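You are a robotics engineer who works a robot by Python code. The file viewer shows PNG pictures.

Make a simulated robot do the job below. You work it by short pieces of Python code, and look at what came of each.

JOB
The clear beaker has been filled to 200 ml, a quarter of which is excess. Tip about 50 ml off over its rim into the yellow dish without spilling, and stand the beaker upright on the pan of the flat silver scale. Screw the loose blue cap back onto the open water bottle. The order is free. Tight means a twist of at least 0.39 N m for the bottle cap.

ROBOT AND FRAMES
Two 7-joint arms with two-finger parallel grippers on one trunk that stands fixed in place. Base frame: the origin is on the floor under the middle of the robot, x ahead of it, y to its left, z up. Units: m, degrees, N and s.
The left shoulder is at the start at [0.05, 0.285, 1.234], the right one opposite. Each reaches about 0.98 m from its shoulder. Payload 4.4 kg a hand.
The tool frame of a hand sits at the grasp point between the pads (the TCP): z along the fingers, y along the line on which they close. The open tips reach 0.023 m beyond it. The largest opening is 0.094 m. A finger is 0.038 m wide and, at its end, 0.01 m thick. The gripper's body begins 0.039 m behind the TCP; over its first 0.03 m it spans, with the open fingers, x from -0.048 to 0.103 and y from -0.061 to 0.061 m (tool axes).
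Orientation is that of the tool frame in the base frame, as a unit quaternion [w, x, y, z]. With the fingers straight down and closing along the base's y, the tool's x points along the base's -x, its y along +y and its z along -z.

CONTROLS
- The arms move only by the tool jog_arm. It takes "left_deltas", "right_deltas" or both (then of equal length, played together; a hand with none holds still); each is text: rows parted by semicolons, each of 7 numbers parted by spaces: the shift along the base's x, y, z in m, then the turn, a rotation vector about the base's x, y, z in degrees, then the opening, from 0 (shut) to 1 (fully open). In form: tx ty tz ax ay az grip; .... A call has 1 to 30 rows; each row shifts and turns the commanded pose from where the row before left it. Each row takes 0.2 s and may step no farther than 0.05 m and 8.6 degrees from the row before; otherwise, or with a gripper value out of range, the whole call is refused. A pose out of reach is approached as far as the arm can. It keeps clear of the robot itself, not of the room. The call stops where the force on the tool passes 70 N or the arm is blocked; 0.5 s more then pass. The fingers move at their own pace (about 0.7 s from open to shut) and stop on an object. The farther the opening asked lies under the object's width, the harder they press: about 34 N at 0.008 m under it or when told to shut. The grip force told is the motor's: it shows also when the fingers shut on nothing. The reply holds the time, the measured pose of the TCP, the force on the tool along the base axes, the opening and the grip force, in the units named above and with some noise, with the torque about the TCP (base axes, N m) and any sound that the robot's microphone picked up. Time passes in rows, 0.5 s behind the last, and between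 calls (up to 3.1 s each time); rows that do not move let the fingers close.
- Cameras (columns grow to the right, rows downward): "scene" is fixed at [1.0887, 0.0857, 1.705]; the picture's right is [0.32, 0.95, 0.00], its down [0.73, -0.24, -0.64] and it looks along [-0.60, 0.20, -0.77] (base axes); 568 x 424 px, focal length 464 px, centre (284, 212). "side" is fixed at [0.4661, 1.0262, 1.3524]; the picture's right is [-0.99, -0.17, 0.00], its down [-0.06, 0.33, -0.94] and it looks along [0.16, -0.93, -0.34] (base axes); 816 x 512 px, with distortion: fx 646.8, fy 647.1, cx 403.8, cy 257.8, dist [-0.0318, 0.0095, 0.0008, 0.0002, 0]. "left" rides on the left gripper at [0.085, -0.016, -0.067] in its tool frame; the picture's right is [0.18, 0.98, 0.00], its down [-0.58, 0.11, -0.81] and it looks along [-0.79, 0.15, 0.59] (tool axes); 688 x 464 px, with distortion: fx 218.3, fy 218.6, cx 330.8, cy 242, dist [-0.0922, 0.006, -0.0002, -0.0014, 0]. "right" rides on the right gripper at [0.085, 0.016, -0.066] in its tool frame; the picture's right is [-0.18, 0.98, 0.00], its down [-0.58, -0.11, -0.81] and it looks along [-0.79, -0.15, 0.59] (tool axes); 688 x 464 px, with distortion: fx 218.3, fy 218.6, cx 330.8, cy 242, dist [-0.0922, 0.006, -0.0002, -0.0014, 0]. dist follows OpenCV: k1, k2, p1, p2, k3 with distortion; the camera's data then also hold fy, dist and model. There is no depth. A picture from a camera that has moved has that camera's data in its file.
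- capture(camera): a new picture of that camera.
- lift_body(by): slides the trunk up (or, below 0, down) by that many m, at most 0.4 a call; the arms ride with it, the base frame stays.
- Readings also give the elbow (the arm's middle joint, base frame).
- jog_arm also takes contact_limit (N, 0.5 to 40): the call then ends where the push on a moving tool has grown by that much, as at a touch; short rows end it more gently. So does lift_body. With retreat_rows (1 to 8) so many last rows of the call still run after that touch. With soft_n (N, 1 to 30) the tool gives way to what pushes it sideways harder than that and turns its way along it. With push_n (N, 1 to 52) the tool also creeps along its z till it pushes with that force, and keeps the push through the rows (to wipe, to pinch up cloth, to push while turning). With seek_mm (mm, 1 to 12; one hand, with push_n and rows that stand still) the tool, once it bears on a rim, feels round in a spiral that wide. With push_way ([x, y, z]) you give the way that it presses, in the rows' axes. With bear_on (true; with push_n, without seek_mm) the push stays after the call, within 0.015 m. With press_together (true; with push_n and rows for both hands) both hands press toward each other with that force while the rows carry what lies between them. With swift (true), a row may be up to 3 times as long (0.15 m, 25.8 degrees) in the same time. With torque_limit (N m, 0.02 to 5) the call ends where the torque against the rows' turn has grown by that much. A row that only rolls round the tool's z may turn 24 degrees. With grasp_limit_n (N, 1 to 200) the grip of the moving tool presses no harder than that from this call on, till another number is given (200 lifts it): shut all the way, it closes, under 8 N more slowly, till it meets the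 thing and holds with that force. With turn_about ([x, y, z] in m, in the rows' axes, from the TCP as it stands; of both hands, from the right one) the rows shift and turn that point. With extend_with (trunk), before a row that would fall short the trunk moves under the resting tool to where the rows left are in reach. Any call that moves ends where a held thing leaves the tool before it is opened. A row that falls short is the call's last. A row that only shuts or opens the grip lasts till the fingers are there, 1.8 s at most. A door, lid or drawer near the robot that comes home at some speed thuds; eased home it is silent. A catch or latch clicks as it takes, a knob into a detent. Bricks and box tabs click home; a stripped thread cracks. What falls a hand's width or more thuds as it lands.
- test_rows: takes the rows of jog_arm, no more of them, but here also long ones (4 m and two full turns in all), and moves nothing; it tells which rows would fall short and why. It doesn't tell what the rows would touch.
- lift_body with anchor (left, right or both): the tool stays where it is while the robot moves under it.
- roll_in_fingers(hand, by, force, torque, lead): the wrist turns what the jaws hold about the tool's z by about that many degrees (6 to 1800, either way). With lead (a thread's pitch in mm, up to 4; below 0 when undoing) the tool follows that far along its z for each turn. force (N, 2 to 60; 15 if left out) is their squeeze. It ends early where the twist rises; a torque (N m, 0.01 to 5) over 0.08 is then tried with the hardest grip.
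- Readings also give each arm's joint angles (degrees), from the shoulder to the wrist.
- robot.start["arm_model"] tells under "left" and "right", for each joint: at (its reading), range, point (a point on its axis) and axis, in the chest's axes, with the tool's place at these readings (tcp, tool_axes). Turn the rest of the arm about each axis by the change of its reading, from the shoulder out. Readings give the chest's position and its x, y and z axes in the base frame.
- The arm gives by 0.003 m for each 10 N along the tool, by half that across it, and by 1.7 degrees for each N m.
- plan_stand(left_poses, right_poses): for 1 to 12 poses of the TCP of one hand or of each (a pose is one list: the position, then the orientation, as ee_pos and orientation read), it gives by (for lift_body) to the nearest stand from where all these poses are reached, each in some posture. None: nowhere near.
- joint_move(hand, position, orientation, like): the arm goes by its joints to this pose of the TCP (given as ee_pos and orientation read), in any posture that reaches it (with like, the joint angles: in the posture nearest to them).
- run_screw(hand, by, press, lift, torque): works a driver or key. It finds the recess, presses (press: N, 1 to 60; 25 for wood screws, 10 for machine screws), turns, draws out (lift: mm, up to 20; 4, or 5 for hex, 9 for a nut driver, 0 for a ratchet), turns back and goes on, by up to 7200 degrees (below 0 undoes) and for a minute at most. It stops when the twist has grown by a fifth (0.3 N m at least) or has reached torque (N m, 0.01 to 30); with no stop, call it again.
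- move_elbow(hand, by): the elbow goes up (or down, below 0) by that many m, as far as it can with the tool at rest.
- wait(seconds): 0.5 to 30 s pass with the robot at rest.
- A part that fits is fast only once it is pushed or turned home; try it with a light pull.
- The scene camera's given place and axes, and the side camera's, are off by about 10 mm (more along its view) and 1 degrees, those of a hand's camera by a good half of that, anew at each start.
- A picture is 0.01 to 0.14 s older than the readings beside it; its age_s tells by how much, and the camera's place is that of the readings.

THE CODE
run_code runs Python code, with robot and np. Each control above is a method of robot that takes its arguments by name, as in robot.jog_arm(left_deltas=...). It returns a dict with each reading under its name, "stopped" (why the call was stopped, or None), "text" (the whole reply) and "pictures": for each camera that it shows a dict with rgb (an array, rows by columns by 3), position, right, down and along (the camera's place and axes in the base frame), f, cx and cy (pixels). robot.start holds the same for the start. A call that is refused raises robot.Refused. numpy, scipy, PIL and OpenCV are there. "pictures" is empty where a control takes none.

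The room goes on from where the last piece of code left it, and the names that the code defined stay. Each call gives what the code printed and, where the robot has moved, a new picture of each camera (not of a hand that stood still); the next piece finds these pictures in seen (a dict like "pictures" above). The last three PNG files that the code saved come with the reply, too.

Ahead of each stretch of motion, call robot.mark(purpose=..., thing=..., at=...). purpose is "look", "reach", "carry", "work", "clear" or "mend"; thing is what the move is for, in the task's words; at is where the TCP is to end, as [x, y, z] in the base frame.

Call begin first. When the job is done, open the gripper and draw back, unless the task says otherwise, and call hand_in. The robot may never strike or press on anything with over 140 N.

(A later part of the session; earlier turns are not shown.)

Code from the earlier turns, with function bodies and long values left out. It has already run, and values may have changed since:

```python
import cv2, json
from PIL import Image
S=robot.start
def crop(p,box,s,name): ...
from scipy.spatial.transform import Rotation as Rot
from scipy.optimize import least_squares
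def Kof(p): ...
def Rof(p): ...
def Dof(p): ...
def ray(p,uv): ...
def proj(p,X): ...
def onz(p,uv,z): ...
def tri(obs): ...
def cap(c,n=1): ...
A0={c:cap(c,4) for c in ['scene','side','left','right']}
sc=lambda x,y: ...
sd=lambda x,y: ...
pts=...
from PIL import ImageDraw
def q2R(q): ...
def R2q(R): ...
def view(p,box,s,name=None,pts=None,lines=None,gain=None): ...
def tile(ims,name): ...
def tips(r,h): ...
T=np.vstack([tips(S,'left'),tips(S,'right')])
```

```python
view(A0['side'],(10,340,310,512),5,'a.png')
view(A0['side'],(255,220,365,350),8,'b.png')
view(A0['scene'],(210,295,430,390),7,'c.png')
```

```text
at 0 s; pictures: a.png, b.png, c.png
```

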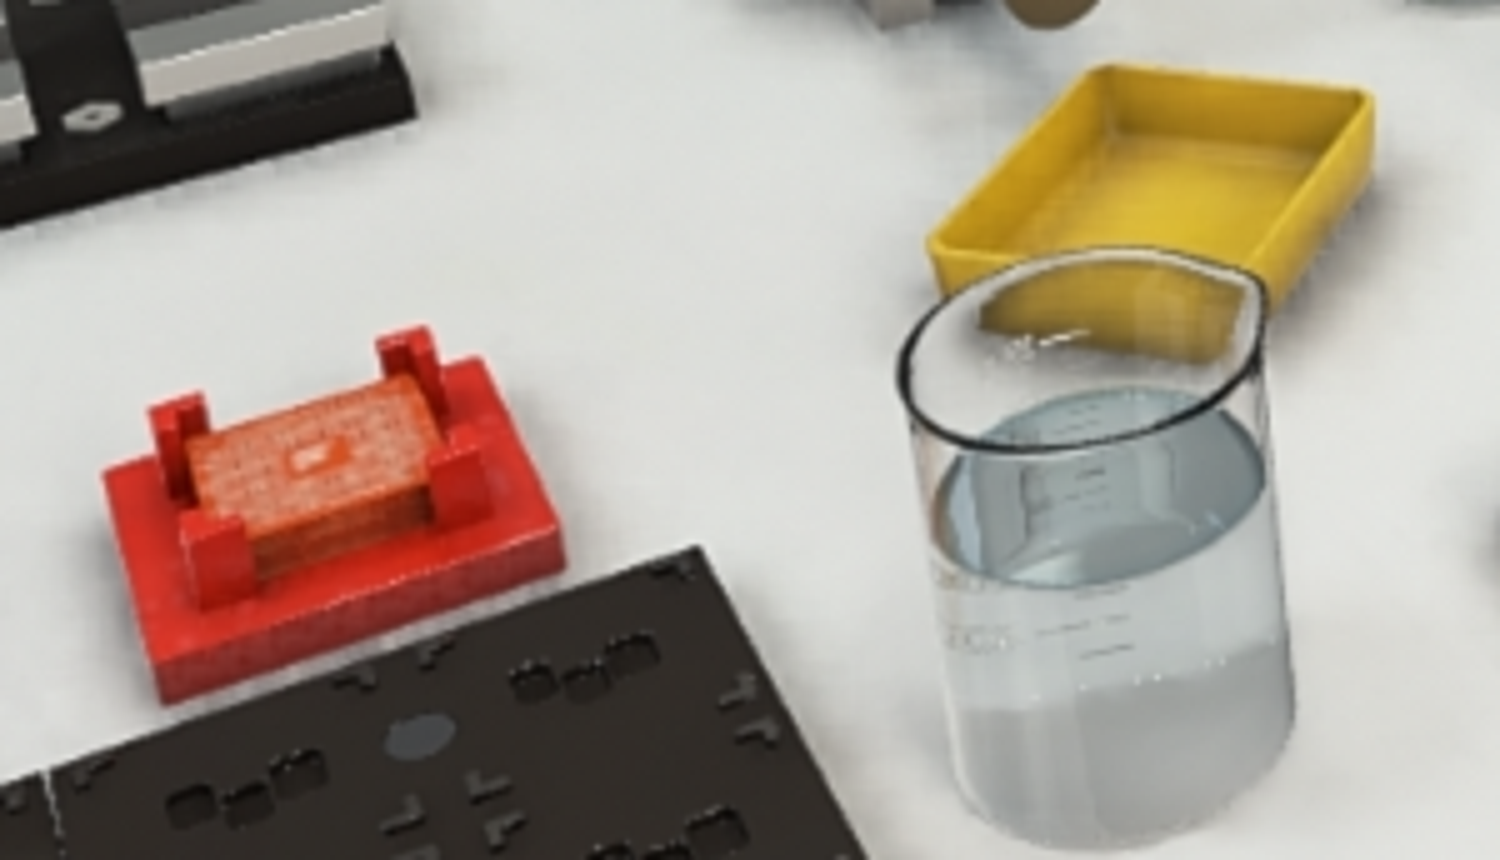

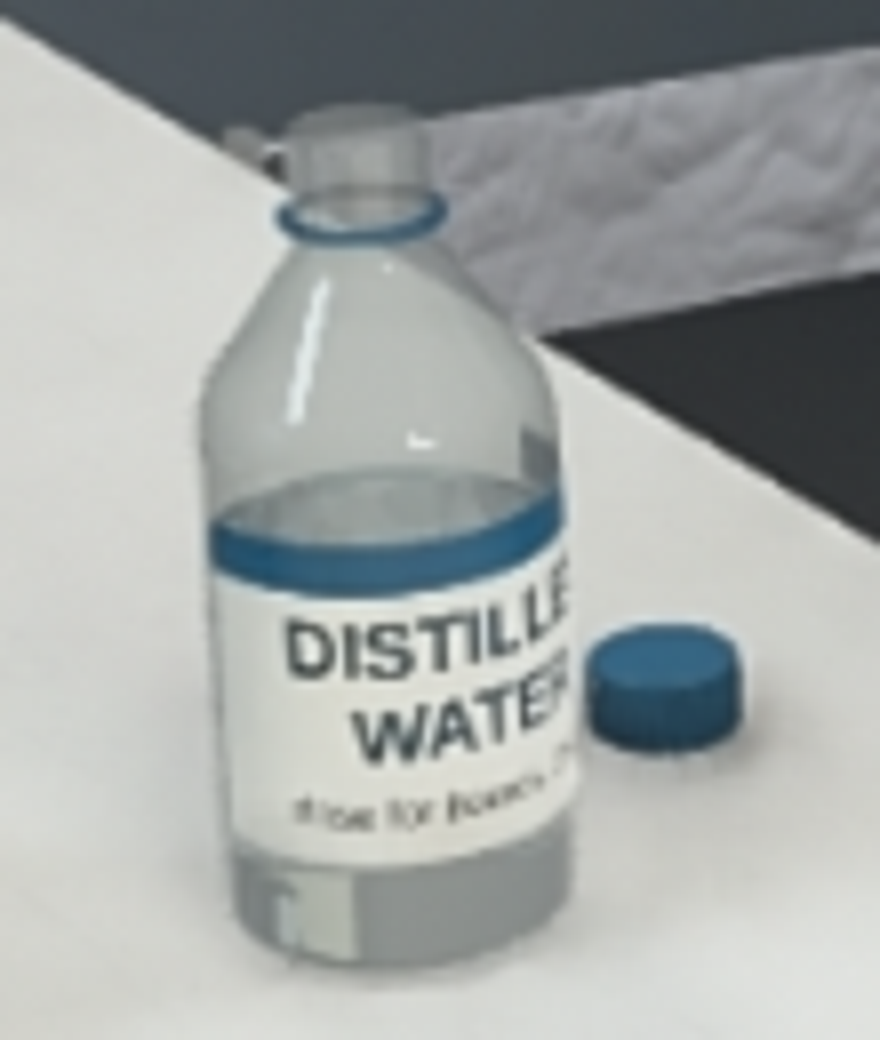

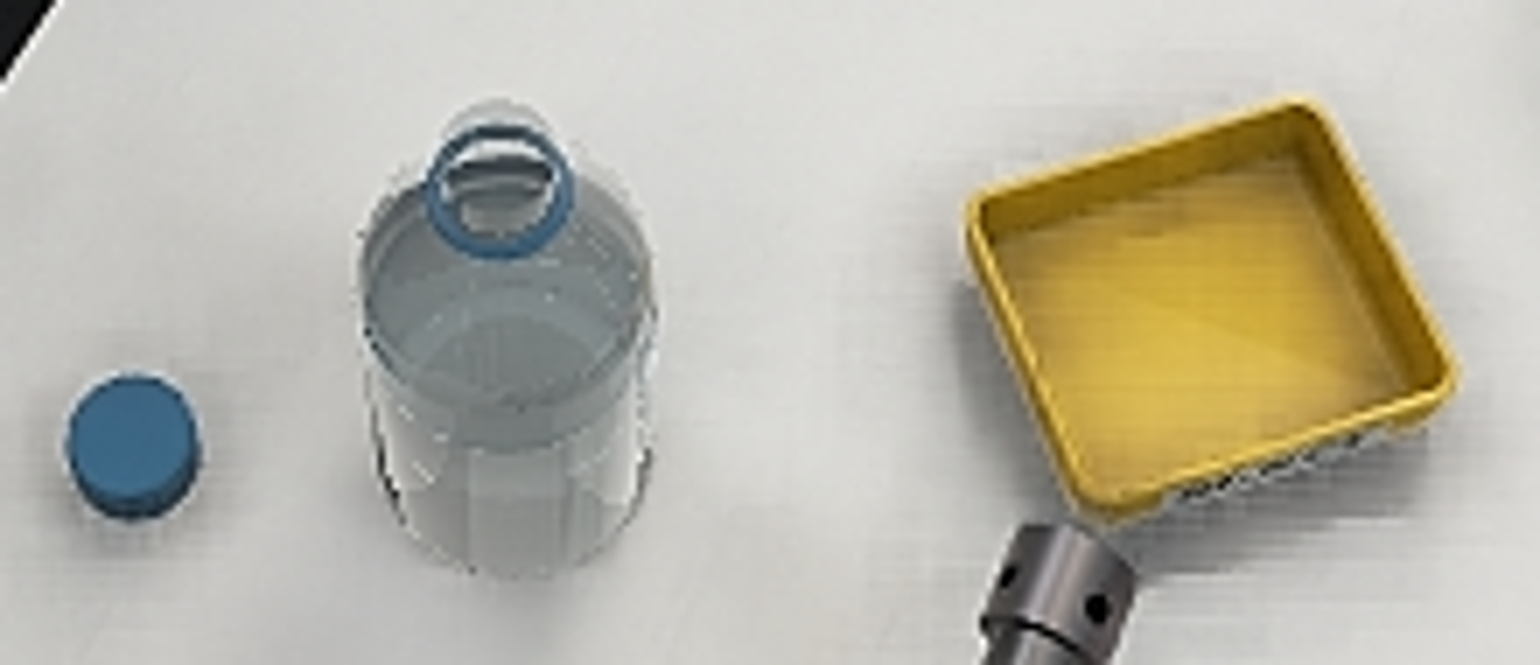

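```python
def px(o,s): return lambda x,y:(o[0]+x/s-.5,o[1]+y/s-.5)
CAMS=['scene','side','left','right']
def corr(p,c):
    q=dict(p);R=Rof(p);q['position']=np.array(p['position'])+R@c[:3];R2=R@Rot.from_rotvec(c[3:]).as_matrix()
    q['right'],q['down'],q['along']=R2.T;return q
OBS=[] # (cam, pic, name, uv, sigma)
TOBS=[] # (cam,pic,reading,hand,fn(g,w),uv,sigma)
def ob(c,n,uv,s=.6,P=None): OBS.append((c,(P or A0[c]),n,uv,s))
def tob(c,h,fn,uv,s=.7,P=None,r=None): TOBS.append((c,(P or A0[c]),r or S,h,fn,uv,s))
G0=np.array([.0185,.023,0.,.025,-.05,.045,.025,-.03]);GS=np.array([.0007,.0005,.0005,.01,.01,.01,.01,.01])
pad=lambda sx,sy:(lambda g,w:[sx*g[0],sy*(w+g[2]),g[1]])
out=lambda sx,sy:(lambda g,w:[sx*.019,sy*(w+.0095),.023])
scr=lambda i:(lambda g,w:[g[3],[-g[5],-g[6],g[6],g[5]][i],g[4]])
pb=lambda sy:(lambda g,w:[g[0],sy*(w+g[2]),g[7]])
f=px((450,30),7)
tob('side','left',out(-1,1),f(721,944));tob('side','left',out(1,1),f(1066,954));tob('side','left',pad(-1,-1),f(686,787))
tob('side','right',out(-1,1),f(180,577));tob('side','right',out(1,1),f(362,581))
f=px((20,80),6)
for fn,u in [(pad(-1,-1),(240,537)),(out(-1,-1),(198,548)),(pad(1,-1),(241,440)),(pad(-1,1),(655,447)),(out(-1,1),(692,438))]: tob('scene','right',fn,f(*u),.9)
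f=px((310,0),6)
for fn,u in [(pad(-1,-1),(196,343)),(out(-1,-1),(165,350)),(out(1,-1),(117,283)),(pad(-1,1),(501,279)),(out(-1,1),(530,273)),(pad(1,1),(445,214))]: tob('scene','left',fn,f(*u))
f=px((190,150),5)
for fn,u in [(pad(1,-1),(305,70)),(pad(-1,-1),(336,315)),(pad(1,1),(1180,205)),(pad(-1,1),(1047,400)),(pb(-1),(163,490)),(pb(1),(1335,600))]: tob('left','left',fn,f(*u),1)
for i,u in enumerate([(186,715),(499,740),(1168,776),(1390,785)]): tob('left','left',scr(i),f(*u),.5)
f=px((190,140),5)
for fn,u in [(pad(1,-1),(272,203)),(pad(-1,-1),(399,415)),(pad(1,1),(1168,69)),(pad(-1,1),(1127,325)),(pb(-1),(122,605)),(pb(1),(1357,467))]: tob('right','right',fn,f(*u),1)
for i,u in enumerate([(77,783),(322,769),(1039,714),(1361,684)]): tob('right','right',scr(i),f(*u),.5)
s1=px((210,295),7);s2=px((420,215),6);d1=px((10,340),5);d2=px((255,220),8);l1=px((140,30),4);r1=px((370,0),4)
ob('scene','capc',s1(133,447),.4);ob('side','capc',d2(665,688),.4);ob('left','capc',l1(117,627),.4);ob('right','capc',r1(114,685),.4)
ob('scene','tare',sc(454,257));ob('side','tare',sd(859,533));ob('left','tare',l1(459,335));ob('right','tare',r1(727,196))
ob('scene','zero',sc(507,175));ob('side','zero',sd(960,609));ob('left','zero',l1(565,250));ob('right','zero',r1(863,81))
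ob('scene','ring',s1(500,191),.4);ob('side','ring',d2(362,213),.4)
ob('scene','dA',s1(972,203),1);ob('side','dA',d1(1368,90),1);ob('right','dA',r1(490,660),1)
ob('scene','dB',s1(1100,514),1);ob('side','dB',d1(1105,66),1);ob('right','dB',r1(448,783),1)
ob('scene','dC',s1(1457,384),1);ob('side','dC',d1(930,245),1);ob('right','dC',r1(596,773),1);ob('left','dC',l1(586,791),1)
ob('scene','dD',s1(1308,98),1);ob('right','dD',r1(657,670),1);ob('left','dD',l1(594,712),1.5)
ob('scene','redc',s2(505,1020));ob('side','redc',d1(312,456))
ob('scene','k1',s2(294,742),1);ob('side','k1',d1(698,546));ob('right','k1',r1(722,742),1);ob('left','k1',l1(727,795),1)
ob('scene','k2',s2(471,91));ob('right','k2',r1(1127,492),1);ob('left','k2',l1(1050,650),1)
ob('scene','dot',s2(546,727));ob('side','dot',d1(420,735))
ob('scene','tc',(317.5,143.5),1);ob('side','tc',(679,476),1)
SAMEZ=[('k1','k2',.0005),('k1','dot',.001),('tare','zero',.001)]
def ba(verbose=True):
    global C,PT,G
    names=sorted({o[2] for o in OBS})
    X0=[tri([(o[1],o[3]) for o in OBS if o[2]==n])[0] for n in names]
    sig=np.array([[.008,.008,.014]+[np.radians(.8)]*3]*2+[[.004,.004,.006]+[np.radians(.5)]*3]*2)
    def un(x): return dict(zip(CAMS,x[:24].reshape(4,6))),x[24:32],dict(zip(names,x[32:].reshape(-1,3)))
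    def res(x):
        c,g,pt=un(x);r=[]
        for cam,p,n,uv,s in OBS: r+=list((proj(corr(p,c[cam]),pt[n])[0]-uv)/s)
        for cam,p,rd,h,fn,uv,s in TOBS:
            X=np.array(rd[h+'_ee_pos'])+q2R(rd[h+'_orientation']).apply(fn(g,rd[h+'_opening']/2))
            r+=list((proj(corr(p,c[cam]),X)[0]-uv)/s)
        r+=list(x[:24]/sig.ravel())+list((g-G0)/GS)+[(pt[a][2]-pt[b][2])/s for a,b,s in SAMEZ]
        return np.array(r)
    o=least_squares(res,np.r_[np.zeros(24),G0,np.ravel(X0)],loss='soft_l1',x_scale=.01)
    C,G,PT=un(o.x);sd_=np.sqrt(np.diag(np.linalg.inv(o.jac.T@o.jac)))
    if verbose:
        for c in CAMS: print(c,C[c][:3],np.degrees(C[c][3:]))
        print(G)
        for i,n in enumerate(names): print(n,PT[n],sd_[32+3*i:35+3*i])
        r=o.fun[:2*(len(OBS)+len(TOBS))].reshape(-1,2);print('rms',np.sqrt((r**2).mean()))
        for i,ob_ in enumerate(OBS+TOBS):
            if abs(r[i]).max()>1.6: print(i,ob_[0],ob_[2] if i<len(OBS) else ob_[3],r[i])
ba()
```

```text
scene [-0.0064  0.007   0.0187] [ 0.2539 -0.879   0.828 ]
side [ 0.0018 -0.0011  0.0014] [-0.6089 -0.3514 -0.1538]
left [-0.0037  0.0032 -0.0081] [-0.0044  0.304   0.29  ]
right [-0.004   0.0088 -0.004 ] [-0.141   0.3268 -0.1996]
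[ 0.0184  0.0232  0.0014  0.0266 -0.0487  0.0395  0.0217 -0.0287]
capc [0.7424 0.0766 0.9064] [0.0016 0.0009 0.0017]
dA [0.7578 0.2921 0.9236] [0.002  0.0023 0.0024]
dB [0.8373 0.2895 0.9218] [0.0025 0.0021 0.0026]
dC [0.839  0.3858 0.9237] [0.0019 0.0017 0.0023]
dD [0.7587 0.3876 0.9231] [0.0021 0.002  0.0031]
dot [0.8663 0.557  0.9098] [0.0019 0.0019 0.0022]
k1 [0.8443 0.4885 0.909 ] [0.002  0.0018 0.0021]
k2 [0.6592 0.6762 0.9091] [0.0021 0.002  0.0022]
redc [0.9373 0.4891 0.9209] [0.0018 0.002  0.0024]
ring [0.7704 0.1665 1.0396] [0.0012 0.0012 0.0015]
tare [0.522  0.3165 0.9181] [0.0015 0.0009 0.0012]
tc [0.2734 0.4238 0.9004] [0.0021 0.0024 0.0025]
zero [0.4776 0.3642 0.9175] [0.0014 0.0009 0.0012]
rms 0.727506667690114
16 right dA [2.6079 5.6064]
31 right k1 [0.2494 2.3118]
46 scene right [1.6506 0.2633]
at 0 s; pictures: none, as the robot has not moved
```

```python
OBS=[o for o in OBS if not(o[0]=='right' and o[2]=='dA')]
ba(False)
B={c:corr(A0[c],C[c]) for c in CAMS}
def circ(c,r,n=90,R=None):
    t=np.linspace(0,2*np.pi,n);v=np.c_[r*np.cos(t),r*np.sin(t),0*t]
    return np.array(c)+(R.apply(v) if R is not None else v)
def fitcirc(obs,x0):
    def res(x):
        r=[]
        for p,us in obs:
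            P=proj(p,circ(x[:3],x[3],361))
            for u in us:
                i=np.argmin(np.linalg.norm(P[:-1]-u,axis=1));t=P[i+1]-P[i];t/=np.linalg.norm(t);d=u-P[i];r.append(t[0]*d[1]-t[1]*d[0])
        return r
    o=least_squares(res,x0,x_scale=.01);return o.x,np.sqrt(np.mean(o.fun**2))
rim=fitcirc([(B['scene'],[s2(*u) for u in [(250,151),(310,172),(360,222),(375,275),(350,327),(290,346),(220,334),(165,296)]]),(B['side'],[d1(*u) for u in [(902,380),(925,318),(980,277),(1050,254),(930,424),(1030,450),(1130,437),(1200,408),(1245,365)]])],[.72,.52,.99,.035]);print('rim',rim)
wat=fitcirc([(B['scene'],[s2(*u) for u in [(200,216),(260,229),(315,275),(260,401),(200,392),(145,355),(114,295)]]),(B['side'],[d1(*u) for u in [(932,520),(965,570),(1050,588),(1150,575),(1230,530),(1265,470),(1230,415),(1140,386),(1030,408)]])],[.72,.52,.96,.033]);print('water',wat)
bc=rim[0]
print('spout',onz(B['scene'],s2(127,208),bc[2]),onz(B['side'],d1(1258,277),bc[2]), tri([(B['scene'],s2(127,208)),(B['side'],d1(1258,277))]))
print('scale',[onz(B['scene'],sc(*u),.918) for u in [(520,72),(895,198),(800,442),(392,284)]])
print('table',[onz(B['scene'],u,.9) for u in [(133,423),(317,144),(567,220)]])
print('vise',tri([(B['scene'],sc(650,850)),(B['side'],sd(153,376))]))
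bo=PT['ring'];cp=PT['capc']
L=[circ(bc[:3],bc[3]),circ([*bc[:2],.9],.035),circ(wat[0][:3],wat[0][3]),circ(bo,.0165),circ([*bo[:2],1.054],.014),circ([*bo[:2],.9],.0345),circ([*bo[:2],.975],.0345),circ([*cp[:2],.9],.0165),circ([*cp[:2],.914],.0165)]
tile([view(B['scene'],(420,230,500,310),8,lines=L),view(B['side'],(180,380,280,512),6,lines=L)],'a.png')
tile([view(B['scene'],(210,295,320,390),7,lines=L),view(B['side'],(265,220,365,350),7,lines=L)],'b.png')
```

```text
rim (array([0.7316, 0.5176, 0.9936, 0.0352]), np.float64(0.3597421415516581))
water (array([0.7317, 0.5179, 0.9604, 0.033 ]), np.float64(0.3880540768682149))
spout [0.7079 0.4899 0.9936] [0.7065 0.4889 0.9936] (array([0.7071, 0.4895, 0.9936]), [0.0009, 0.0009])
scale [array([0.4084, 0.4002, 0.918 ]), array([0.5628, 0.5539, 0.918 ]), array([0.6842, 0.4341, 0.918 ]), array([0.5276, 0.28  , 0.918 ])]
table [array([ 0.7937, -0.0957,  0.9   ]), array([0.2745, 0.4219, 0.9   ]), array([0.6798, 0.837 , 0.9   ])]
vise (array([0.8524, 0.2764, 0.9427]), [0.0019, 0.0019])
at 0 s; pictures: a.png, b.png
```

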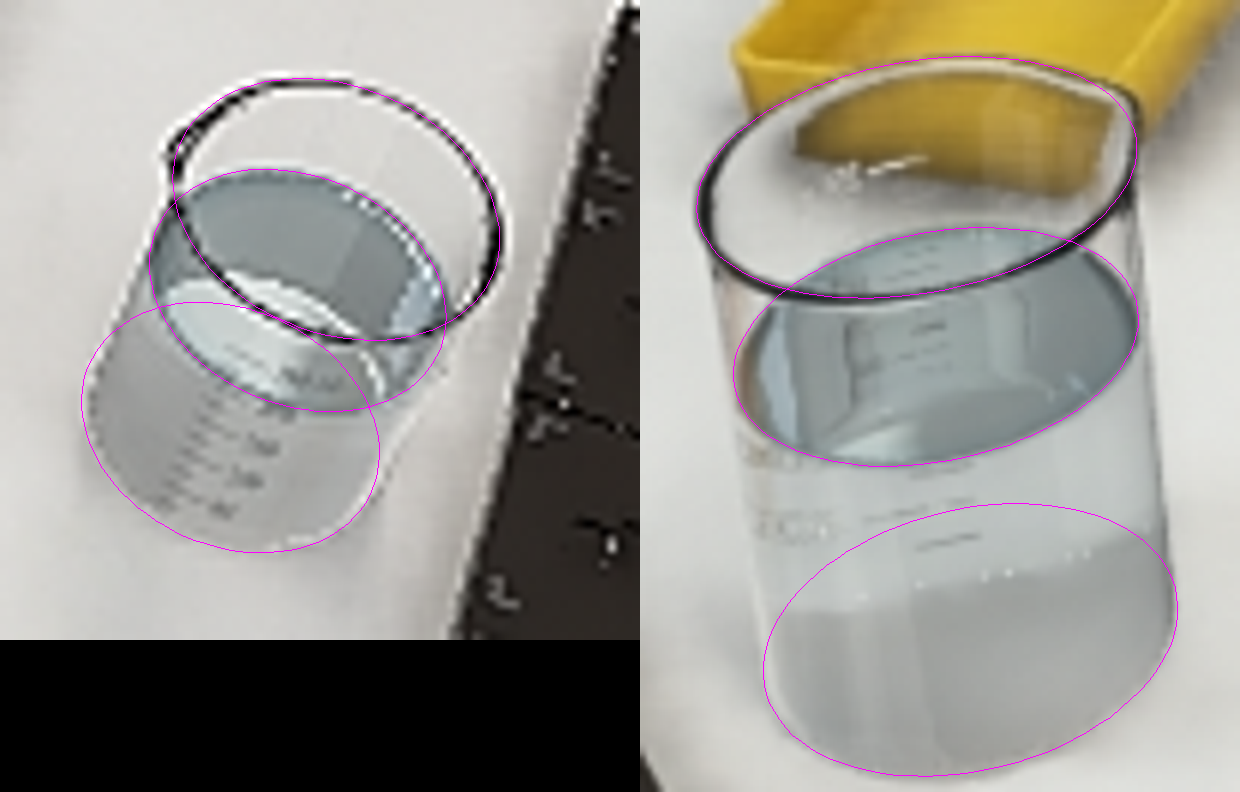

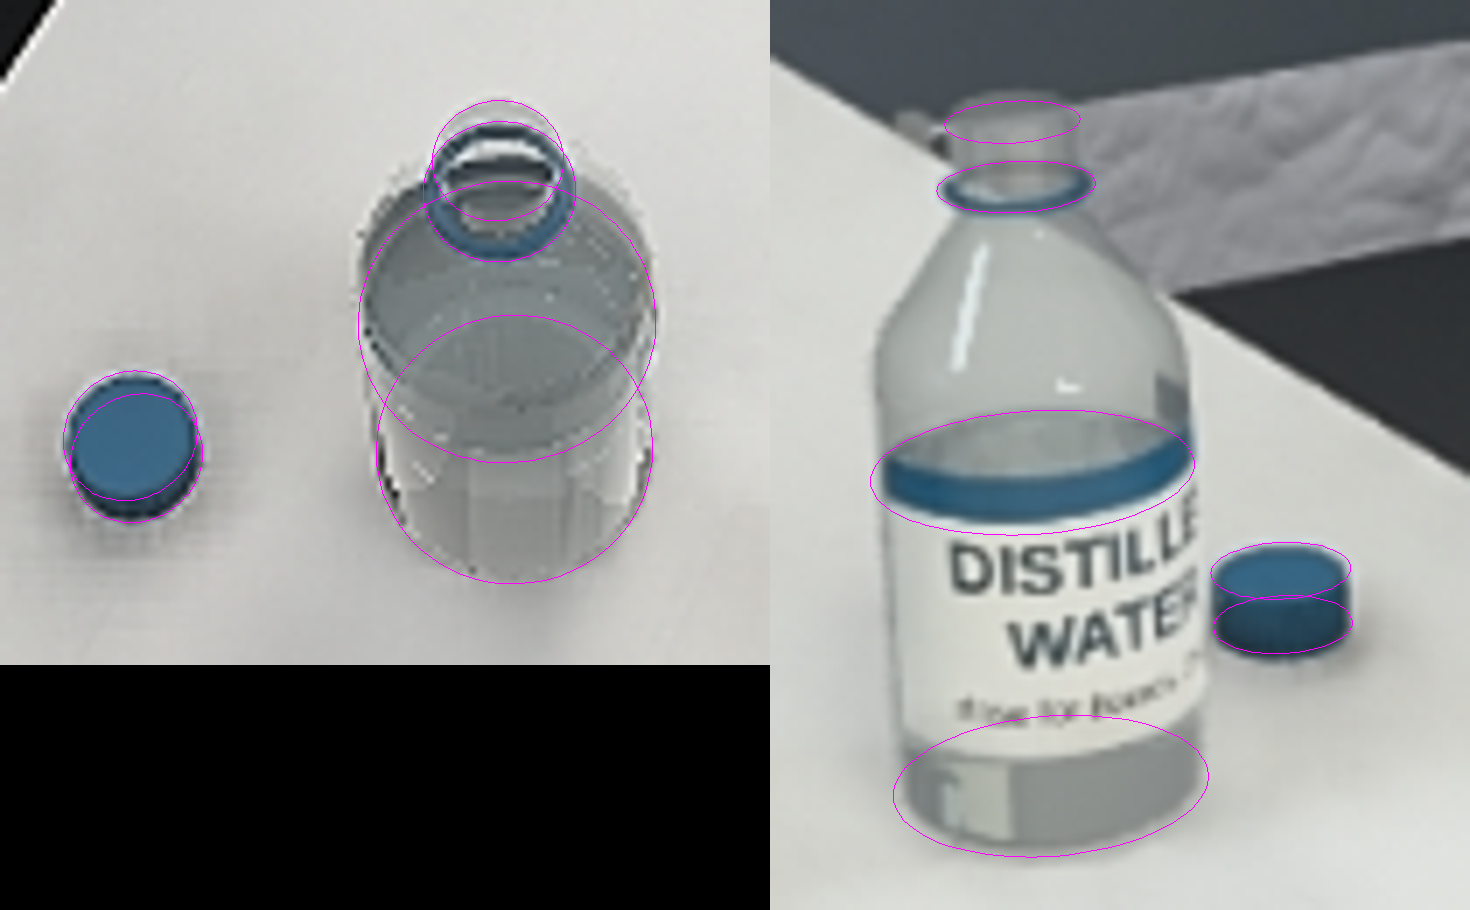

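```python
AM=S['arm_model']
def fk(h,q,chest=(0,0,1.2345),allp=False):
    m=AM[h];R=np.eye(3);t=np.zeros(3);P=[]
    for i in range(7):
        p=np.array(m['point'][i]);a=np.array(m['axis'][i]);a=a/np.linalg.norm(a)
        P.append(R@p+t+chest)
        Ri=Rot.from_rotvec(a*np.radians(q[i]-m['at'][i])).as_matrix()
        t=t+R@(p-Ri@p);R=R@Ri
    X=R@np.array(m['tcp'])+t+chest;Rt=Rot.from_matrix(R@np.array(m['tool_axes']).T)
    return (X,Rt,np.array(P)) if allp else (X,Rt)
def ik(h,X,R,q0,chest=(0,0,1.2345)):
    rg=np.array(AM[h]['range']);q0=np.clip(q0,rg[:,0]+1.1,rg[:,1]-1.1)
    def res(q):
        x,r=fk(h,q,chest);return np.r_[(x-X)*1000,np.degrees((r*R.inv()).as_rotvec())*5,(q-q0)*.05]
    o=least_squares(res,q0,bounds=(rg[:,0]+1,rg[:,1]-1));return o.x,np.linalg.norm(o.fun[:6])
def Rside(az,p):
    a,p=np.radians([az,p]);z=np.array([np.cos(a)*np.cos(p),np.sin(a)*np.cos(p),-np.sin(p)]);x=np.array([np.cos(a)*np.sin(p),np.sin(a)*np.sin(p),np.cos(p)])
    return Rot.from_matrix(np.c_[x,np.cross(z,x),z])
def Rdown(yaw): return Rot.from_euler('z',yaw,degrees=True)*q2R([0,0,1,0])
def ony(p,uv,y):
    o,d=ray(p,uv); return o+d*(y-o[1])/d[1]
RL=q2R(S['left_orientation'])
for u in [(683,27),(703,47),(722,32),(707,7),(628,3),(523,72),(523,28)]:
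    print(u,RL.inv().apply(ony(B['side'],u,.4418)-S['left_ee_pos']))
view(B['side'],(440,0,740,180),5,'a.png')
rng=np.random.default_rng(0)
for az in (30,45,60):
    sols=[]
    for k in range(8):
        q0=np.array(S['right_joint angles'])+np.r_[rng.normal(0,15,4),rng.normal(0,100,3)]
        R=Rside(az,0);q,e=ik('right',np.array([*bo[:2],.97])-R.apply([0,0,.005]),R,q0)
        if e<1: print(az,q.round(0),fk('right',q,allp=True)[2][3])
print(robot.plan_stand(right_poses=[[.765,.162,.97]+R2q(Rside(45,0))],left_poses=[[.7424,.0766,.925]+R2q(Rdown(0)),[.77,.1665,1.1]+R2q(Rdown(0))])['text'])
r=robot.capture(camera='side');print(r['text'],r.keys())
```

```text
(683, 27) [ 0.0794  0.0002 -0.0818]
(703, 47) [ 0.097   0.0002 -0.0666]
(722, 32) [ 0.1099  0.0002 -0.0784]
(707, 7) [ 0.0957  0.0002 -0.0972]
(628, 3) [ 0.0343  0.0001 -0.0999]
(523, 72) [-0.0466 -0.0001 -0.0442]
(523, 28) [-0.0487 -0.0001 -0.08  ]
30 [ 64.  -1. -88.  59. -40. -34. -70.] [ 0.4286 -0.2551  1.054 ]
30 [  43.  -10.  -47.   59.  -44.  -17. -113.] [ 0.3396 -0.1955  0.9431]
30 [ 48.  -7. -57.  59. 134.  21.  81.] [ 0.3647 -0.2203  0.9633]
30 [ 62.  -2. -84.  59. 138.  32. 106.] [ 0.4207 -0.2539  1.0385]
30 [  73.   -2. -104.   59.  -34.  -39.  -58.] [ 0.449 -0.249  1.107]
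45 [  48.   -5.  -53.   58. -163.    4.   17.] [ 0.3667 -0.232   0.9631]
45 [  47.   -5.  -52.   58.   24.   -4. -171.] [ 0.3647 -0.2298  0.9612]
45 [  47.   -5.  -52.   58.   24.   -4. -171.] [ 0.3647 -0.2299  0.9612]
45 [  36.  -22.  -16.   58. -119.   22.  -67.] [ 0.2923 -0.1224  0.9318]
45 [  48.   -5.  -54.   58.   10.   -3. -155.] [ 0.3685 -0.2337  0.9648]
45 [  45.   -7.  -46.   58. -130.    6.  -23.] [ 0.3528 -0.2164  0.951 ]
45 [ 52.  -2. -62.  58. -47.  -5. -90.] [ 0.3864 -0.2504  0.9846]
60 [  58.   -0.  -69.   52.  -15.   13. -113.] [ 0.4095 -0.2627  1.0176]
60 [  40.  -20.  -14.   52. -104.   37.  -80.] [ 0.3196 -0.136   0.9483]
60 [  55.   -2.  -63.   52.  -33.   14. -101.] [ 0.3998 -0.2553  1.003 ]
60 [  58.   -0.  -70.   52.  -11.   13. -116.] [ 0.4112 -0.264   1.0204]
60 [ 54.  -3. -59.  52. -43.  15. -95.] [ 0.3929 -0.2487  0.9939]
60 [  70.    1.  -96.   52. -123.  -18.   20.] [ 0.4449 -0.2733  1.0906]
by: -0.1
taken dict_keys(['stopped', 'text', 'taken', 'pictures'])
at 0 s; pictures: scene, side, a.png
```

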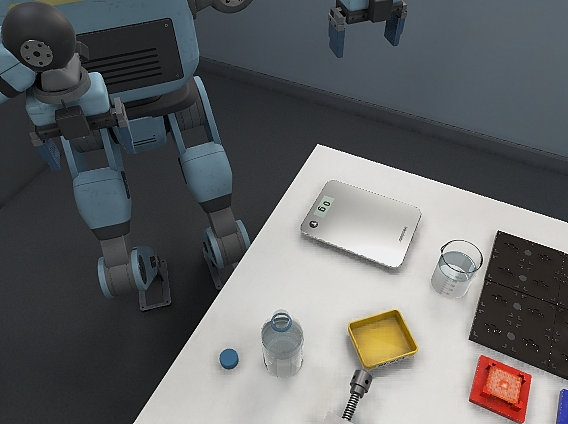

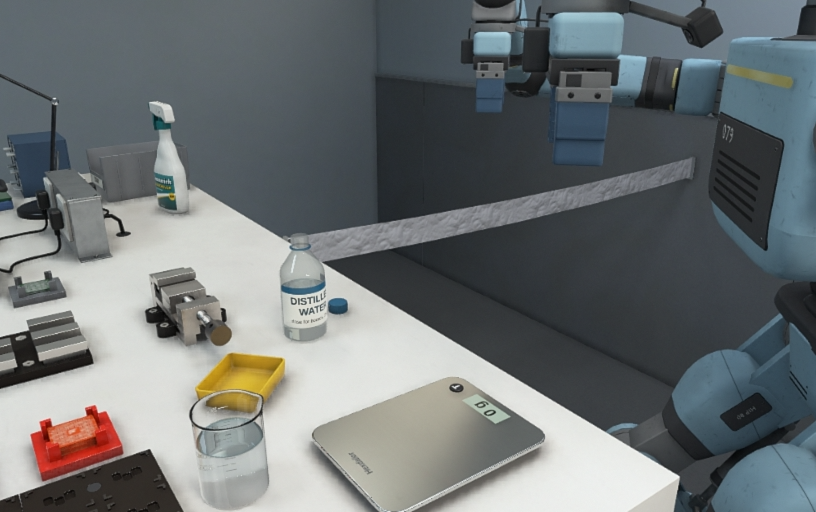

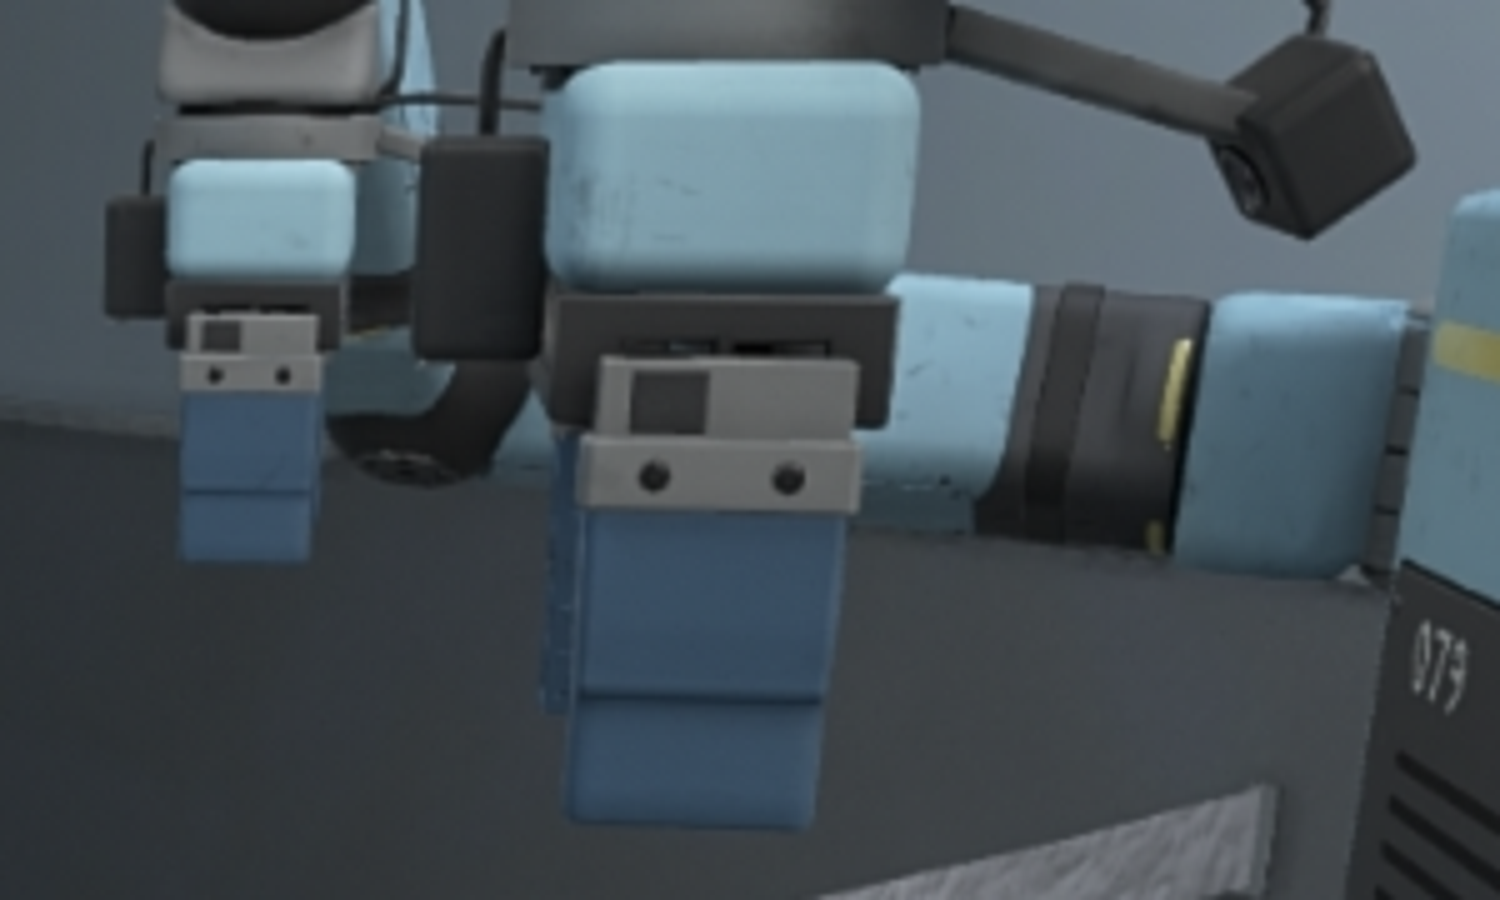

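```python
from scipy.spatial.transform import Slerp
from scipy.interpolate import CubicSpline, PchipInterpolator
CMD={h:[np.array(S[h+'_ee_pos']),q2R(S[h+'_orientation']),1.0] for h in('left','right')}
def ease(n,a=.25):
    t=(np.arange(n)+.5)/n;v=np.minimum(1,np.minimum(t,1-t)/a);v=np.sin(v*np.pi/2);return np.cumsum(v)/v.sum()
def bez(P,s):
    P=[np.array(p,float) for p in P]
    while len(P)>1:P=[a*(1-s)+b*s for a,b in zip(P,P[1:])]
    return P[0]
def path(st,pts,R,g,n,a=.25,rs=(0,1)):
    P=[st[0]]+list(pts);u=np.linspace(0,1,200);X=np.array([bez(P,x) for x in u]);l=np.r_[0,np.cumsum(np.linalg.norm(np.diff(X,axis=0),axis=1))]+u*1e-9
    R=st[1] if R is None else R;g=st[2] if g is None else g
    rv=(R*st[1].inv()).as_rotvec()
    return [[bez(P,np.interp(s*l[-1],l,u)),Rot.from_rotvec(rv*np.clip((s-rs[0])/(rs[1]-rs[0]),0,1))*st[1],st[2]+(g-st[2])*s] for s in ease(n,a)]
def rows(st,W):
    o=[];p=st
    for w in W:
        o.append(' '.join(['%.5f'%v for v in w[0]-p[0]]+['%.4f'%v for v in np.degrees((w[1]*p[1].inv()).as_rotvec())]+['%.4f'%np.clip(w[2],0,1)]));p=w
    return '; '.join(o)
def test(**k): return robot.test_rows(**{h+'_deltas':rows(CMD[h],W) for h,W in k.items()})['text']
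LAST=S
def show(r,hs=('left','right')):
    print('t',r['t'],'stopped',r['stopped'],'chest',r['chest position'])
    for h in hs: print(h,r[h+'_ee_pos'],r[h+'_orientation'],'F',r[h+'_contact_force'],'T',r[h+'_wrist_torque'],'open',r[h+'_opening'],r[h+'_finger_force'],'\n  q',r[h+'_joint angles'],'elbow',r[h+'_elbow'])
    for l in r['text'].split('\n'):
        if not l.startswith(('left_','right_','t:','chest','trunk travel')): print('  >',l)
def go(left=None,right=None,**k):
    global LAST
    d={h:W for h,W in(('left',left),('right',right)) if W}
    r=robot.jog_arm(**{h+'_deltas':rows(CMD[h],W) for h,W in d.items()},**k)
    for h,W in d.items():
        CMD[h]=list(W[-1])
        if r['stopped'] or 'push_n' in k or 'soft_n' in k: CMD[h][:2]=[np.array(r[h+'_ee_pos']),q2R(r[h+'_orientation'])]
    LAST=r;show(r,d.keys());return r
def sim(h,W,q=None,every=3,chest=(0,0,1.2345)):
    q=np.array(LAST[h+'_joint angles']) if q is None else q
    for i,w in enumerate(W):
        q,e=ik(h,w[0],w[1],q,chest)
        if i%every==0 or i==len(W)-1: print(i,w[0],q.round(0),round(e,1),fk(h,q,chest,True)[2][3].round(2))
    return q
WL=path(CMD['left'],[[.62,.15,1.2],[*cp[:2],1.16],[*cp[:2],.99]],Rdown(75),.6,26,rs=(0,.8))
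print(test(left=WL+[[np.array([*cp[:2],.925]),Rdown(75),.6],[np.array([*cp[:2],1.1]),Rdown(75),.6],[np.array([*bo[:2],1.1]),Rdown(120),.6]]))
sim('left',WL)
for az in (25,35,65):
    R=Rside(az,8);zz=R.apply([0,0,1]);gp=np.array([*bo[:2],.962])-zz*.007
    pre=np.array([.56,-.03,1.0])
    WR=path(CMD['right'],[pre],R,1,26)
    print(az,test(right=WR+[[gp-zz*.08,R,1],[gp,R,1]]))
    sim('right',WR+path(WR[-1],[gp-zz*.1,gp],R,1,8))
```

```text
left hand would fall short: row 15, 16, 17, 18, 19, 20, 21, 22, 23, 24, 25, 26, 27, 28, 29 (row 15: joint 1, 2 at its end (1 is at the shoulder); short by 0.021 m and 3.0 degrees; another posture of the arm reaches the last pose; with extend_with the robot looks for a place from which the rows are in reach)
0 [0.4184 0.439  1.2663] [ -5. 116.  21. 120. 120. -89.  36.] 0.0 [0.08 0.66 1.42]
3 [0.4459 0.4003 1.2572] [-13. 124.  24. 119. 123. -82.  45.] 0.0 [0.12 0.63 1.47]
6 [0.4943 0.3353 1.2409] [-23. 136.  29. 114. 128. -72.  60.] 0.0 [0.19 0.57 1.51]
9 [0.547  0.2691 1.2217] [-33. 146.  35. 107. 131. -68.  76.] 0.0 [0.26 0.51 1.52]
12 [0.6017 0.206  1.1983] [-54. 146.  58.  97. 118. -78.  99.] 0.0 [0.35 0.51 1.43]
15 [0.6575 0.1481 1.1659] [-65. 146.  69.  94. 110. -78. 115.] 48.1 [0.38 0.5  1.38]
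18 [0.709  0.1016 1.1145] [-65. 146.  63.  95. 109. -66. 127.] 115.0 [0.38 0.51 1.38]
21 [0.7381 0.0794 1.0415] [-65. 146.  57.  96. 109. -56. 128.] 163.2 [0.38 0.51 1.38]
24 [0.7425 0.0766 0.9935] [-65. 146.  52.  98. 108. -51. 128.] 183.1 [0.38 0.51 1.37]
25 [0.7425 0.0766 0.99  ] [-65. 146.  52.  98. 108. -51. 128.] 184.4 [0.38 0.51 1.37]
25 every row is in reach
0 [ 0.5104 -0.0335  1.2424] [ 91.  18. -67. 101. -84. 112. -95.] 0.0 [ 0.45 -0.4   1.25]
3 [ 0.5143 -0.0332  1.2233] [ 87.  21. -65. 103. -85. 105. -87.] 0.0 [ 0.45 -0.42  1.22]
6 [ 0.521  -0.0327  1.1906] [ 79.  25. -62. 107. -89.  92. -73.] 0.0 [ 0.43 -0.45  1.17]
9 [ 0.528  -0.0322  1.1562] [ 70.  29. -59. 112. -97.  78. -59.] 0.0 [ 0.4  -0.48  1.12]
12 [ 0.5351 -0.0318  1.1219] [  59.   32.  -56.  117. -110.   65.  -42.] 0.0 [ 0.37 -0.49  1.06]
15 [ 0.5421 -0.0313  1.0876] [  47.   31.  -51.  120. -129.   55.  -23.] 0.0 [ 0.33 -0.49  0.99]
18 [ 0.5491 -0.0308  1.0532] [  31.   24.  -44.  121. -153.   50.   -6.] 0.0 [ 0.26 -0.44  0.91]
21 [ 0.5558 -0.0303  1.0205] [   2.  -19.  -14.  119. -163.   54.  -40.] 0.3 [ 0.08 -0.14  0.84]
24 [ 0.5597 -0.03    1.0014] [  -2.  -22.  -13.  117. -163.   43.  -37.] 16.0 [ 0.06 -0.12  0.85]
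27 [0.5947 0.0142 0.9931] [   3.  -22.  -14.  108. -163.   37.  -35.] 28.5 [ 0.09 -0.12  0.85]
30 [0.6829 0.1079 0.9766] [  18.  -22.  -17.   84. -163.   25.  -30.] 45.1 [ 0.19 -0.12  0.87]
33 [0.7642 0.1638 0.963 ] [  34.  -22.  -19.   59. -163.   15.  -22.] 46.6 [ 0.28 -0.12  0.93]
35 every row is in reach
0 [ 0.5104 -0.0335  1.2424] [ 91.  18. -67. 101. -84. 112. -95.] 0.0 [ 0.45 -0.4   1.25]
3 [ 0.5143 -0.0332  1.2233] [ 87.  21. -65. 103. -84. 106. -87.] 0.0 [ 0.45 -0.42  1.22]
6 [ 0.521  -0.0327  1.1906] [ 79.  25. -62. 106. -87.  94. -75.] 0.0 [ 0.43 -0.45  1.17]
9 [ 0.528  -0.0322  1.1562] [ 70.  29. -59. 111. -93.  80. -62.] 0.0 [ 0.41 -0.47  1.12]
12 [ 0.5351 -0.0318  1.1219] [  60.   32.  -56.  115. -102.   66.  -48.] 0.0 [ 0.37 -0.49  1.06]
15 [ 0.5421 -0.0313  1.0876] [  49.   32.  -52.  118. -118.   54.  -31.] 0.0 [ 0.33 -0.5   1.  ]
18 [ 0.5491 -0.0308  1.0532] [  35.   28.  -46.  119. -139.   47.  -13.] 0.0 [ 0.28 -0.47  0.93]
21 [ 0.5558 -0.0303  1.0205] [  20.   17.  -37.  118. -159.   43.   -1.] 0.0 [ 0.2  -0.4   0.86]
24 [ 0.5597 -0.03    1.0014] [   7.   -0.  -24.  117. -163.   43.  -12.] 0.0 [ 0.12 -0.27  0.82]
27 [0.5979 0.0108 0.993 ] [   9.  -11.  -21.  108. -163.   41.  -22.] 0.0 [ 0.13 -0.2   0.83]
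30 [0.6888 0.1007 0.9764] [  20.  -22.  -17.   85. -163.   32.  -30.] 2.9 [ 0.2  -0.12  0.88]
33 [0.7648 0.1627 0.963 ] [  35.  -22.  -20.   61. -163.   20.  -22.] 4.2 [ 0.29 -0.12  0.93]
65 every row is in reach
0 [ 0.5104 -0.0335  1.2424] [ 91.  18. -67. 101. -84. 112. -95.] 0.0 [ 0.45 -0.4   1.25]
3 [ 0.5143 -0.0332  1.2233] [ 87.  20. -66. 102. -83. 107. -89.] 0.0 [ 0.45 -0.41  1.22]
6 [ 0.521  -0.0327  1.1906] [ 80.  23. -63. 103. -82.  98. -80.] 0.0 [ 0.44 -0.43  1.18]
9 [ 0.528  -0.0322  1.1562] [ 72.  27. -60. 105. -83.  86. -71.] 0.0 [ 0.42 -0.46  1.13]
12 [ 0.5351 -0.0318  1.1219] [ 63.  30. -57. 107. -85.  74. -63.] 0.0 [ 0.39 -0.48  1.08]
15 [ 0.5421 -0.0313  1.0876] [ 54.  32. -54. 109. -88.  60. -55.] 0.0 [ 0.35 -0.49  1.03]
18 [ 0.5491 -0.0308  1.0532] [ 45.  32. -52. 110. -94.  47. -45.] 0.0 [ 0.32 -0.5   0.99]
21 [ 0.5558 -0.0303  1.0205] [  36.   31.  -49.  110. -103.   34.  -34.] 0.0 [ 0.28 -0.49  0.95]
24 [ 0.5597 -0.03    1.0014] [  30.   29.  -46.  110. -110.   29.  -26.] 0.0 [ 0.25 -0.47  0.92]
27 [0.6075 0.0004 0.9932] [  34.   23.  -48.  101. -107.   28.  -31.] 0.0 [ 0.28 -0.44  0.92]
30 [0.7085 0.0811 0.9767] [ 43.   8. -48.  75. -95.  29. -49.] 0.0 [ 0.35 -0.33  0.94]
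33 [0.7676 0.1604 0.963 ] [ 49.  -7. -43.  51. -86.  30. -68.] 0.0 [ 0.37 -0.22  0.98]
at 0 s; pictures: scene, side
```

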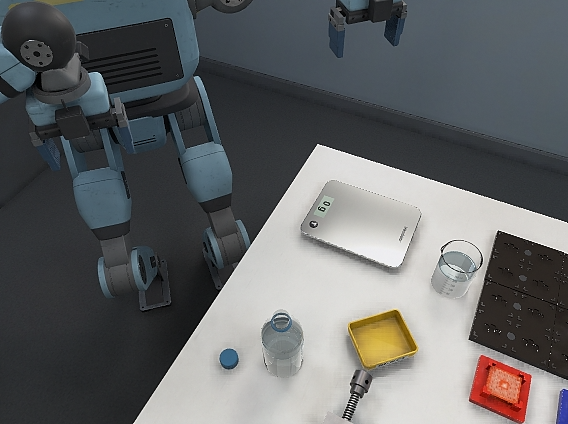

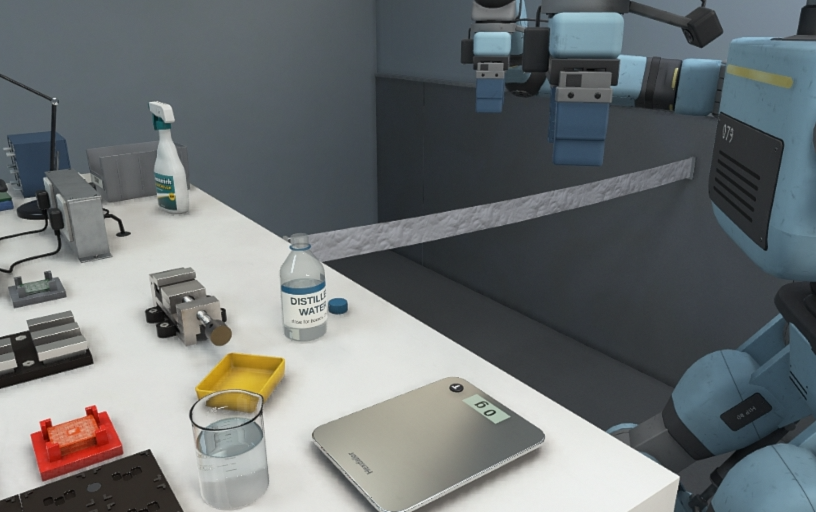

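```python
tail=lambda:[[np.array([*cp[:2],.925]),Rdown(75),.6],[np.array([*cp[:2],1.1]),Rdown(75),.6],[np.array([*bo[:2],1.1]),Rdown(120),.6]]
for P in ([[.5,.44,1.05],[.6,.1,1.1],[*cp[:2],1.1]],[[.45,.44,1.0],[.6,.3,1.0],[.6,.05,1.05],[*cp[:2],1.05]],[[.7,.45,1.15],[.65,.1,1.15],[*cp[:2],1.15]]):
    W=path(CMD['left'],P+[[*cp[:2],.99]],Rdown(75),.6,26,rs=(0,.8));print(test(left=W+tail()))
qs=np.array(S['left_joint angles'])
for z in (1.10,1.02):
  for q0 in ([85,15,-85,60,90,-80,110],[70,15,-60,60,70,-90,110]):
    q,e=ik('left',np.array([*cp[:2],z]),Rdown(75),np.array(q0,float));print(q.round(1),e,fk('left',q,allp=True)[2][3])
    for s in np.linspace(0,1,9):
        x,r,P=fk('left',qs+(q-qs)*s,allp=True);print('   ',x,r.apply([0,0,1]).round(2),P[3].round(2))
```

```text
left hand would fall short: row 16, 17, 18, 19, 20, 21, 22, 23, 24, 25, 26, 27, 28, 29 (row 16: joint 1, 2 at its end (1 is at the shoulder); short by 0.004 m and 0.0 degrees; another posture of the arm reaches the last pose; with extend_with the robot looks for a place from which the rows are in reach)
left hand would fall short: row 17, 18, 19, 20, 21, 22, 23, 24, 25, 26, 27, 28, 29 (row 17: joint 1, 2 at its end (1 is at the shoulder); short by 0.021 m and 3.0 degrees; another posture of the arm reaches the last pose; with extend_with the robot looks for a place from which the rows are in reach)
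left hand would fall short: row 16, 17, 18, 19, 20, 21, 22, 23, 24, 25, 26, 27, 28, 29 (row 16: joint 1, 2 at its end (1 is at the shoulder); short by 0.032 m and 4.0 degrees; another posture of the arm reaches the last pose; with extend_with the robot looks for a place from which the rows are in reach)
[ 91.4  13.4 -88.2  62.   90.2 -92.5 123.6] 0.01123741897270256 [0.4631 0.3631 1.2448]
    [0.4165 0.4419 1.266 ] [-0.  0. -1.] [0.08 0.66 1.42]
    [0.4358 0.5191 1.2361] [ 0.07 -0.19 -0.98] [0.06 0.69 1.33]
    [0.4662 0.5569 1.1762] [ 0.1  -0.36 -0.93] [0.07 0.71 1.24]
    [0.5158 0.5435 1.108 ] [ 0.08 -0.5  -0.86] [0.12 0.69 1.16]
    [0.5786 0.4807 1.0541] [ 0.01 -0.57 -0.82] [0.19 0.66 1.11]
    [0.6403 0.3824 1.0276] [-0.09 -0.56 -0.82] [0.28 0.61 1.09]
    [0.6886 0.2699 1.0295] [-0.15 -0.46 -0.88] [0.37 0.54 1.11]
    [0.7209 0.1637 1.0545] [-0.13 -0.26 -0.96] [0.43 0.45 1.17]
    [0.7425 0.0766 1.1   ] [ 0. -0. -1.] [0.46 0.36 1.24]
[  78.9   10.4  -63.9   62.    68.4 -105.4  121.1] 0.011172292999274126 [0.4603 0.3431 1.1631]
    [0.4165 0.4419 1.266 ] [-0.  0. -1.] [0.08 0.66 1.42]
    [0.4377 0.5232 1.2429] [ 0.09 -0.14 -0.99] [0.06 0.69 1.33]
    [0.4665 0.5714 1.1883] [ 0.13 -0.27 -0.95] [0.07 0.7  1.23]
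    [0.5125 0.5728 1.1204] [ 0.12 -0.38 -0.92] [0.12 0.69 1.15]
    [0.574  0.5248 1.0614] [ 0.06 -0.45 -0.89] [0.19 0.66 1.09]
    [0.6395 0.4353 1.0278] [-0.02 -0.46 -0.89] [0.27 0.6  1.06]
    [0.6949 0.3197 1.0259] [-0.09 -0.39 -0.92] [0.35 0.52 1.06]
    [0.7301 0.1954 1.0524] [-0.09 -0.22 -0.97] [0.42 0.44 1.1 ]
    [0.7425 0.0766 1.1   ] [ 0. -0. -1.] [0.46 0.34 1.16]
[ 85.9  13.3 -90.4  61.6  87.1 -86.9 123.4] 0.010820440846952183 [0.4623 0.362  1.2045]
    [0.4165 0.4419 1.266 ] [-0.  0. -1.] [0.08 0.66 1.42]
    [0.4379 0.5199 1.2298] [ 0.07 -0.19 -0.98] [0.06 0.69 1.33]
    [0.4688 0.5583 1.1623] [ 0.1  -0.36 -0.93] [0.07 0.71 1.24]
    [0.5167 0.5446 1.0847] [ 0.08 -0.49 -0.87] [0.12 0.69 1.16]
    [0.5764 0.4806 1.0195] [ 0.01 -0.56 -0.83] [0.19 0.66 1.1 ]
    [0.6351 0.381  0.9806] [-0.09 -0.55 -0.83] [0.27 0.6  1.08]
    [0.6818 0.2678 0.97  ] [-0.15 -0.45 -0.88] [0.36 0.53 1.09]
    [0.7154 0.1622 0.9836] [-0.14 -0.25 -0.96] [0.42 0.45 1.14]
    [0.7425 0.0766 1.02  ] [-0. -0. -1.] [0.46 0.36 1.2 ]
[ 73.4  10.7 -65.9  61.6  65.4 -99.6 120.3] 0.009321029327047245 [0.4511 0.3451 1.1233]
    [0.4165 0.4419 1.266 ] [-0.  0. -1.] [0.08 0.66 1.42]
    [0.44   0.5239 1.2369] [ 0.08 -0.14 -0.99] [0.06 0.69 1.33]
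    [0.4694 0.573  1.1753] [ 0.12 -0.27 -0.96] [0.07 0.7  1.23]
    [0.5139 0.5748 1.0986] [ 0.11 -0.37 -0.92] [0.11 0.69 1.15]
    [0.5724 0.5264 1.0287] [ 0.06 -0.44 -0.9 ] [0.18 0.66 1.08]
    [0.6347 0.4361 0.9827] [-0.02 -0.44 -0.9 ] [0.26 0.6  1.05]
    [0.6885 0.3197 0.9677] [-0.09 -0.37 -0.92] [0.34 0.53 1.04]
    [0.725  0.1951 0.9821] [-0.09 -0.22 -0.97] [0.41 0.44 1.07]
    [0.7425 0.0766 1.02  ] [-0. -0. -1.] [0.45 0.35 1.12]
at 0 s; pictures: scene, side
```

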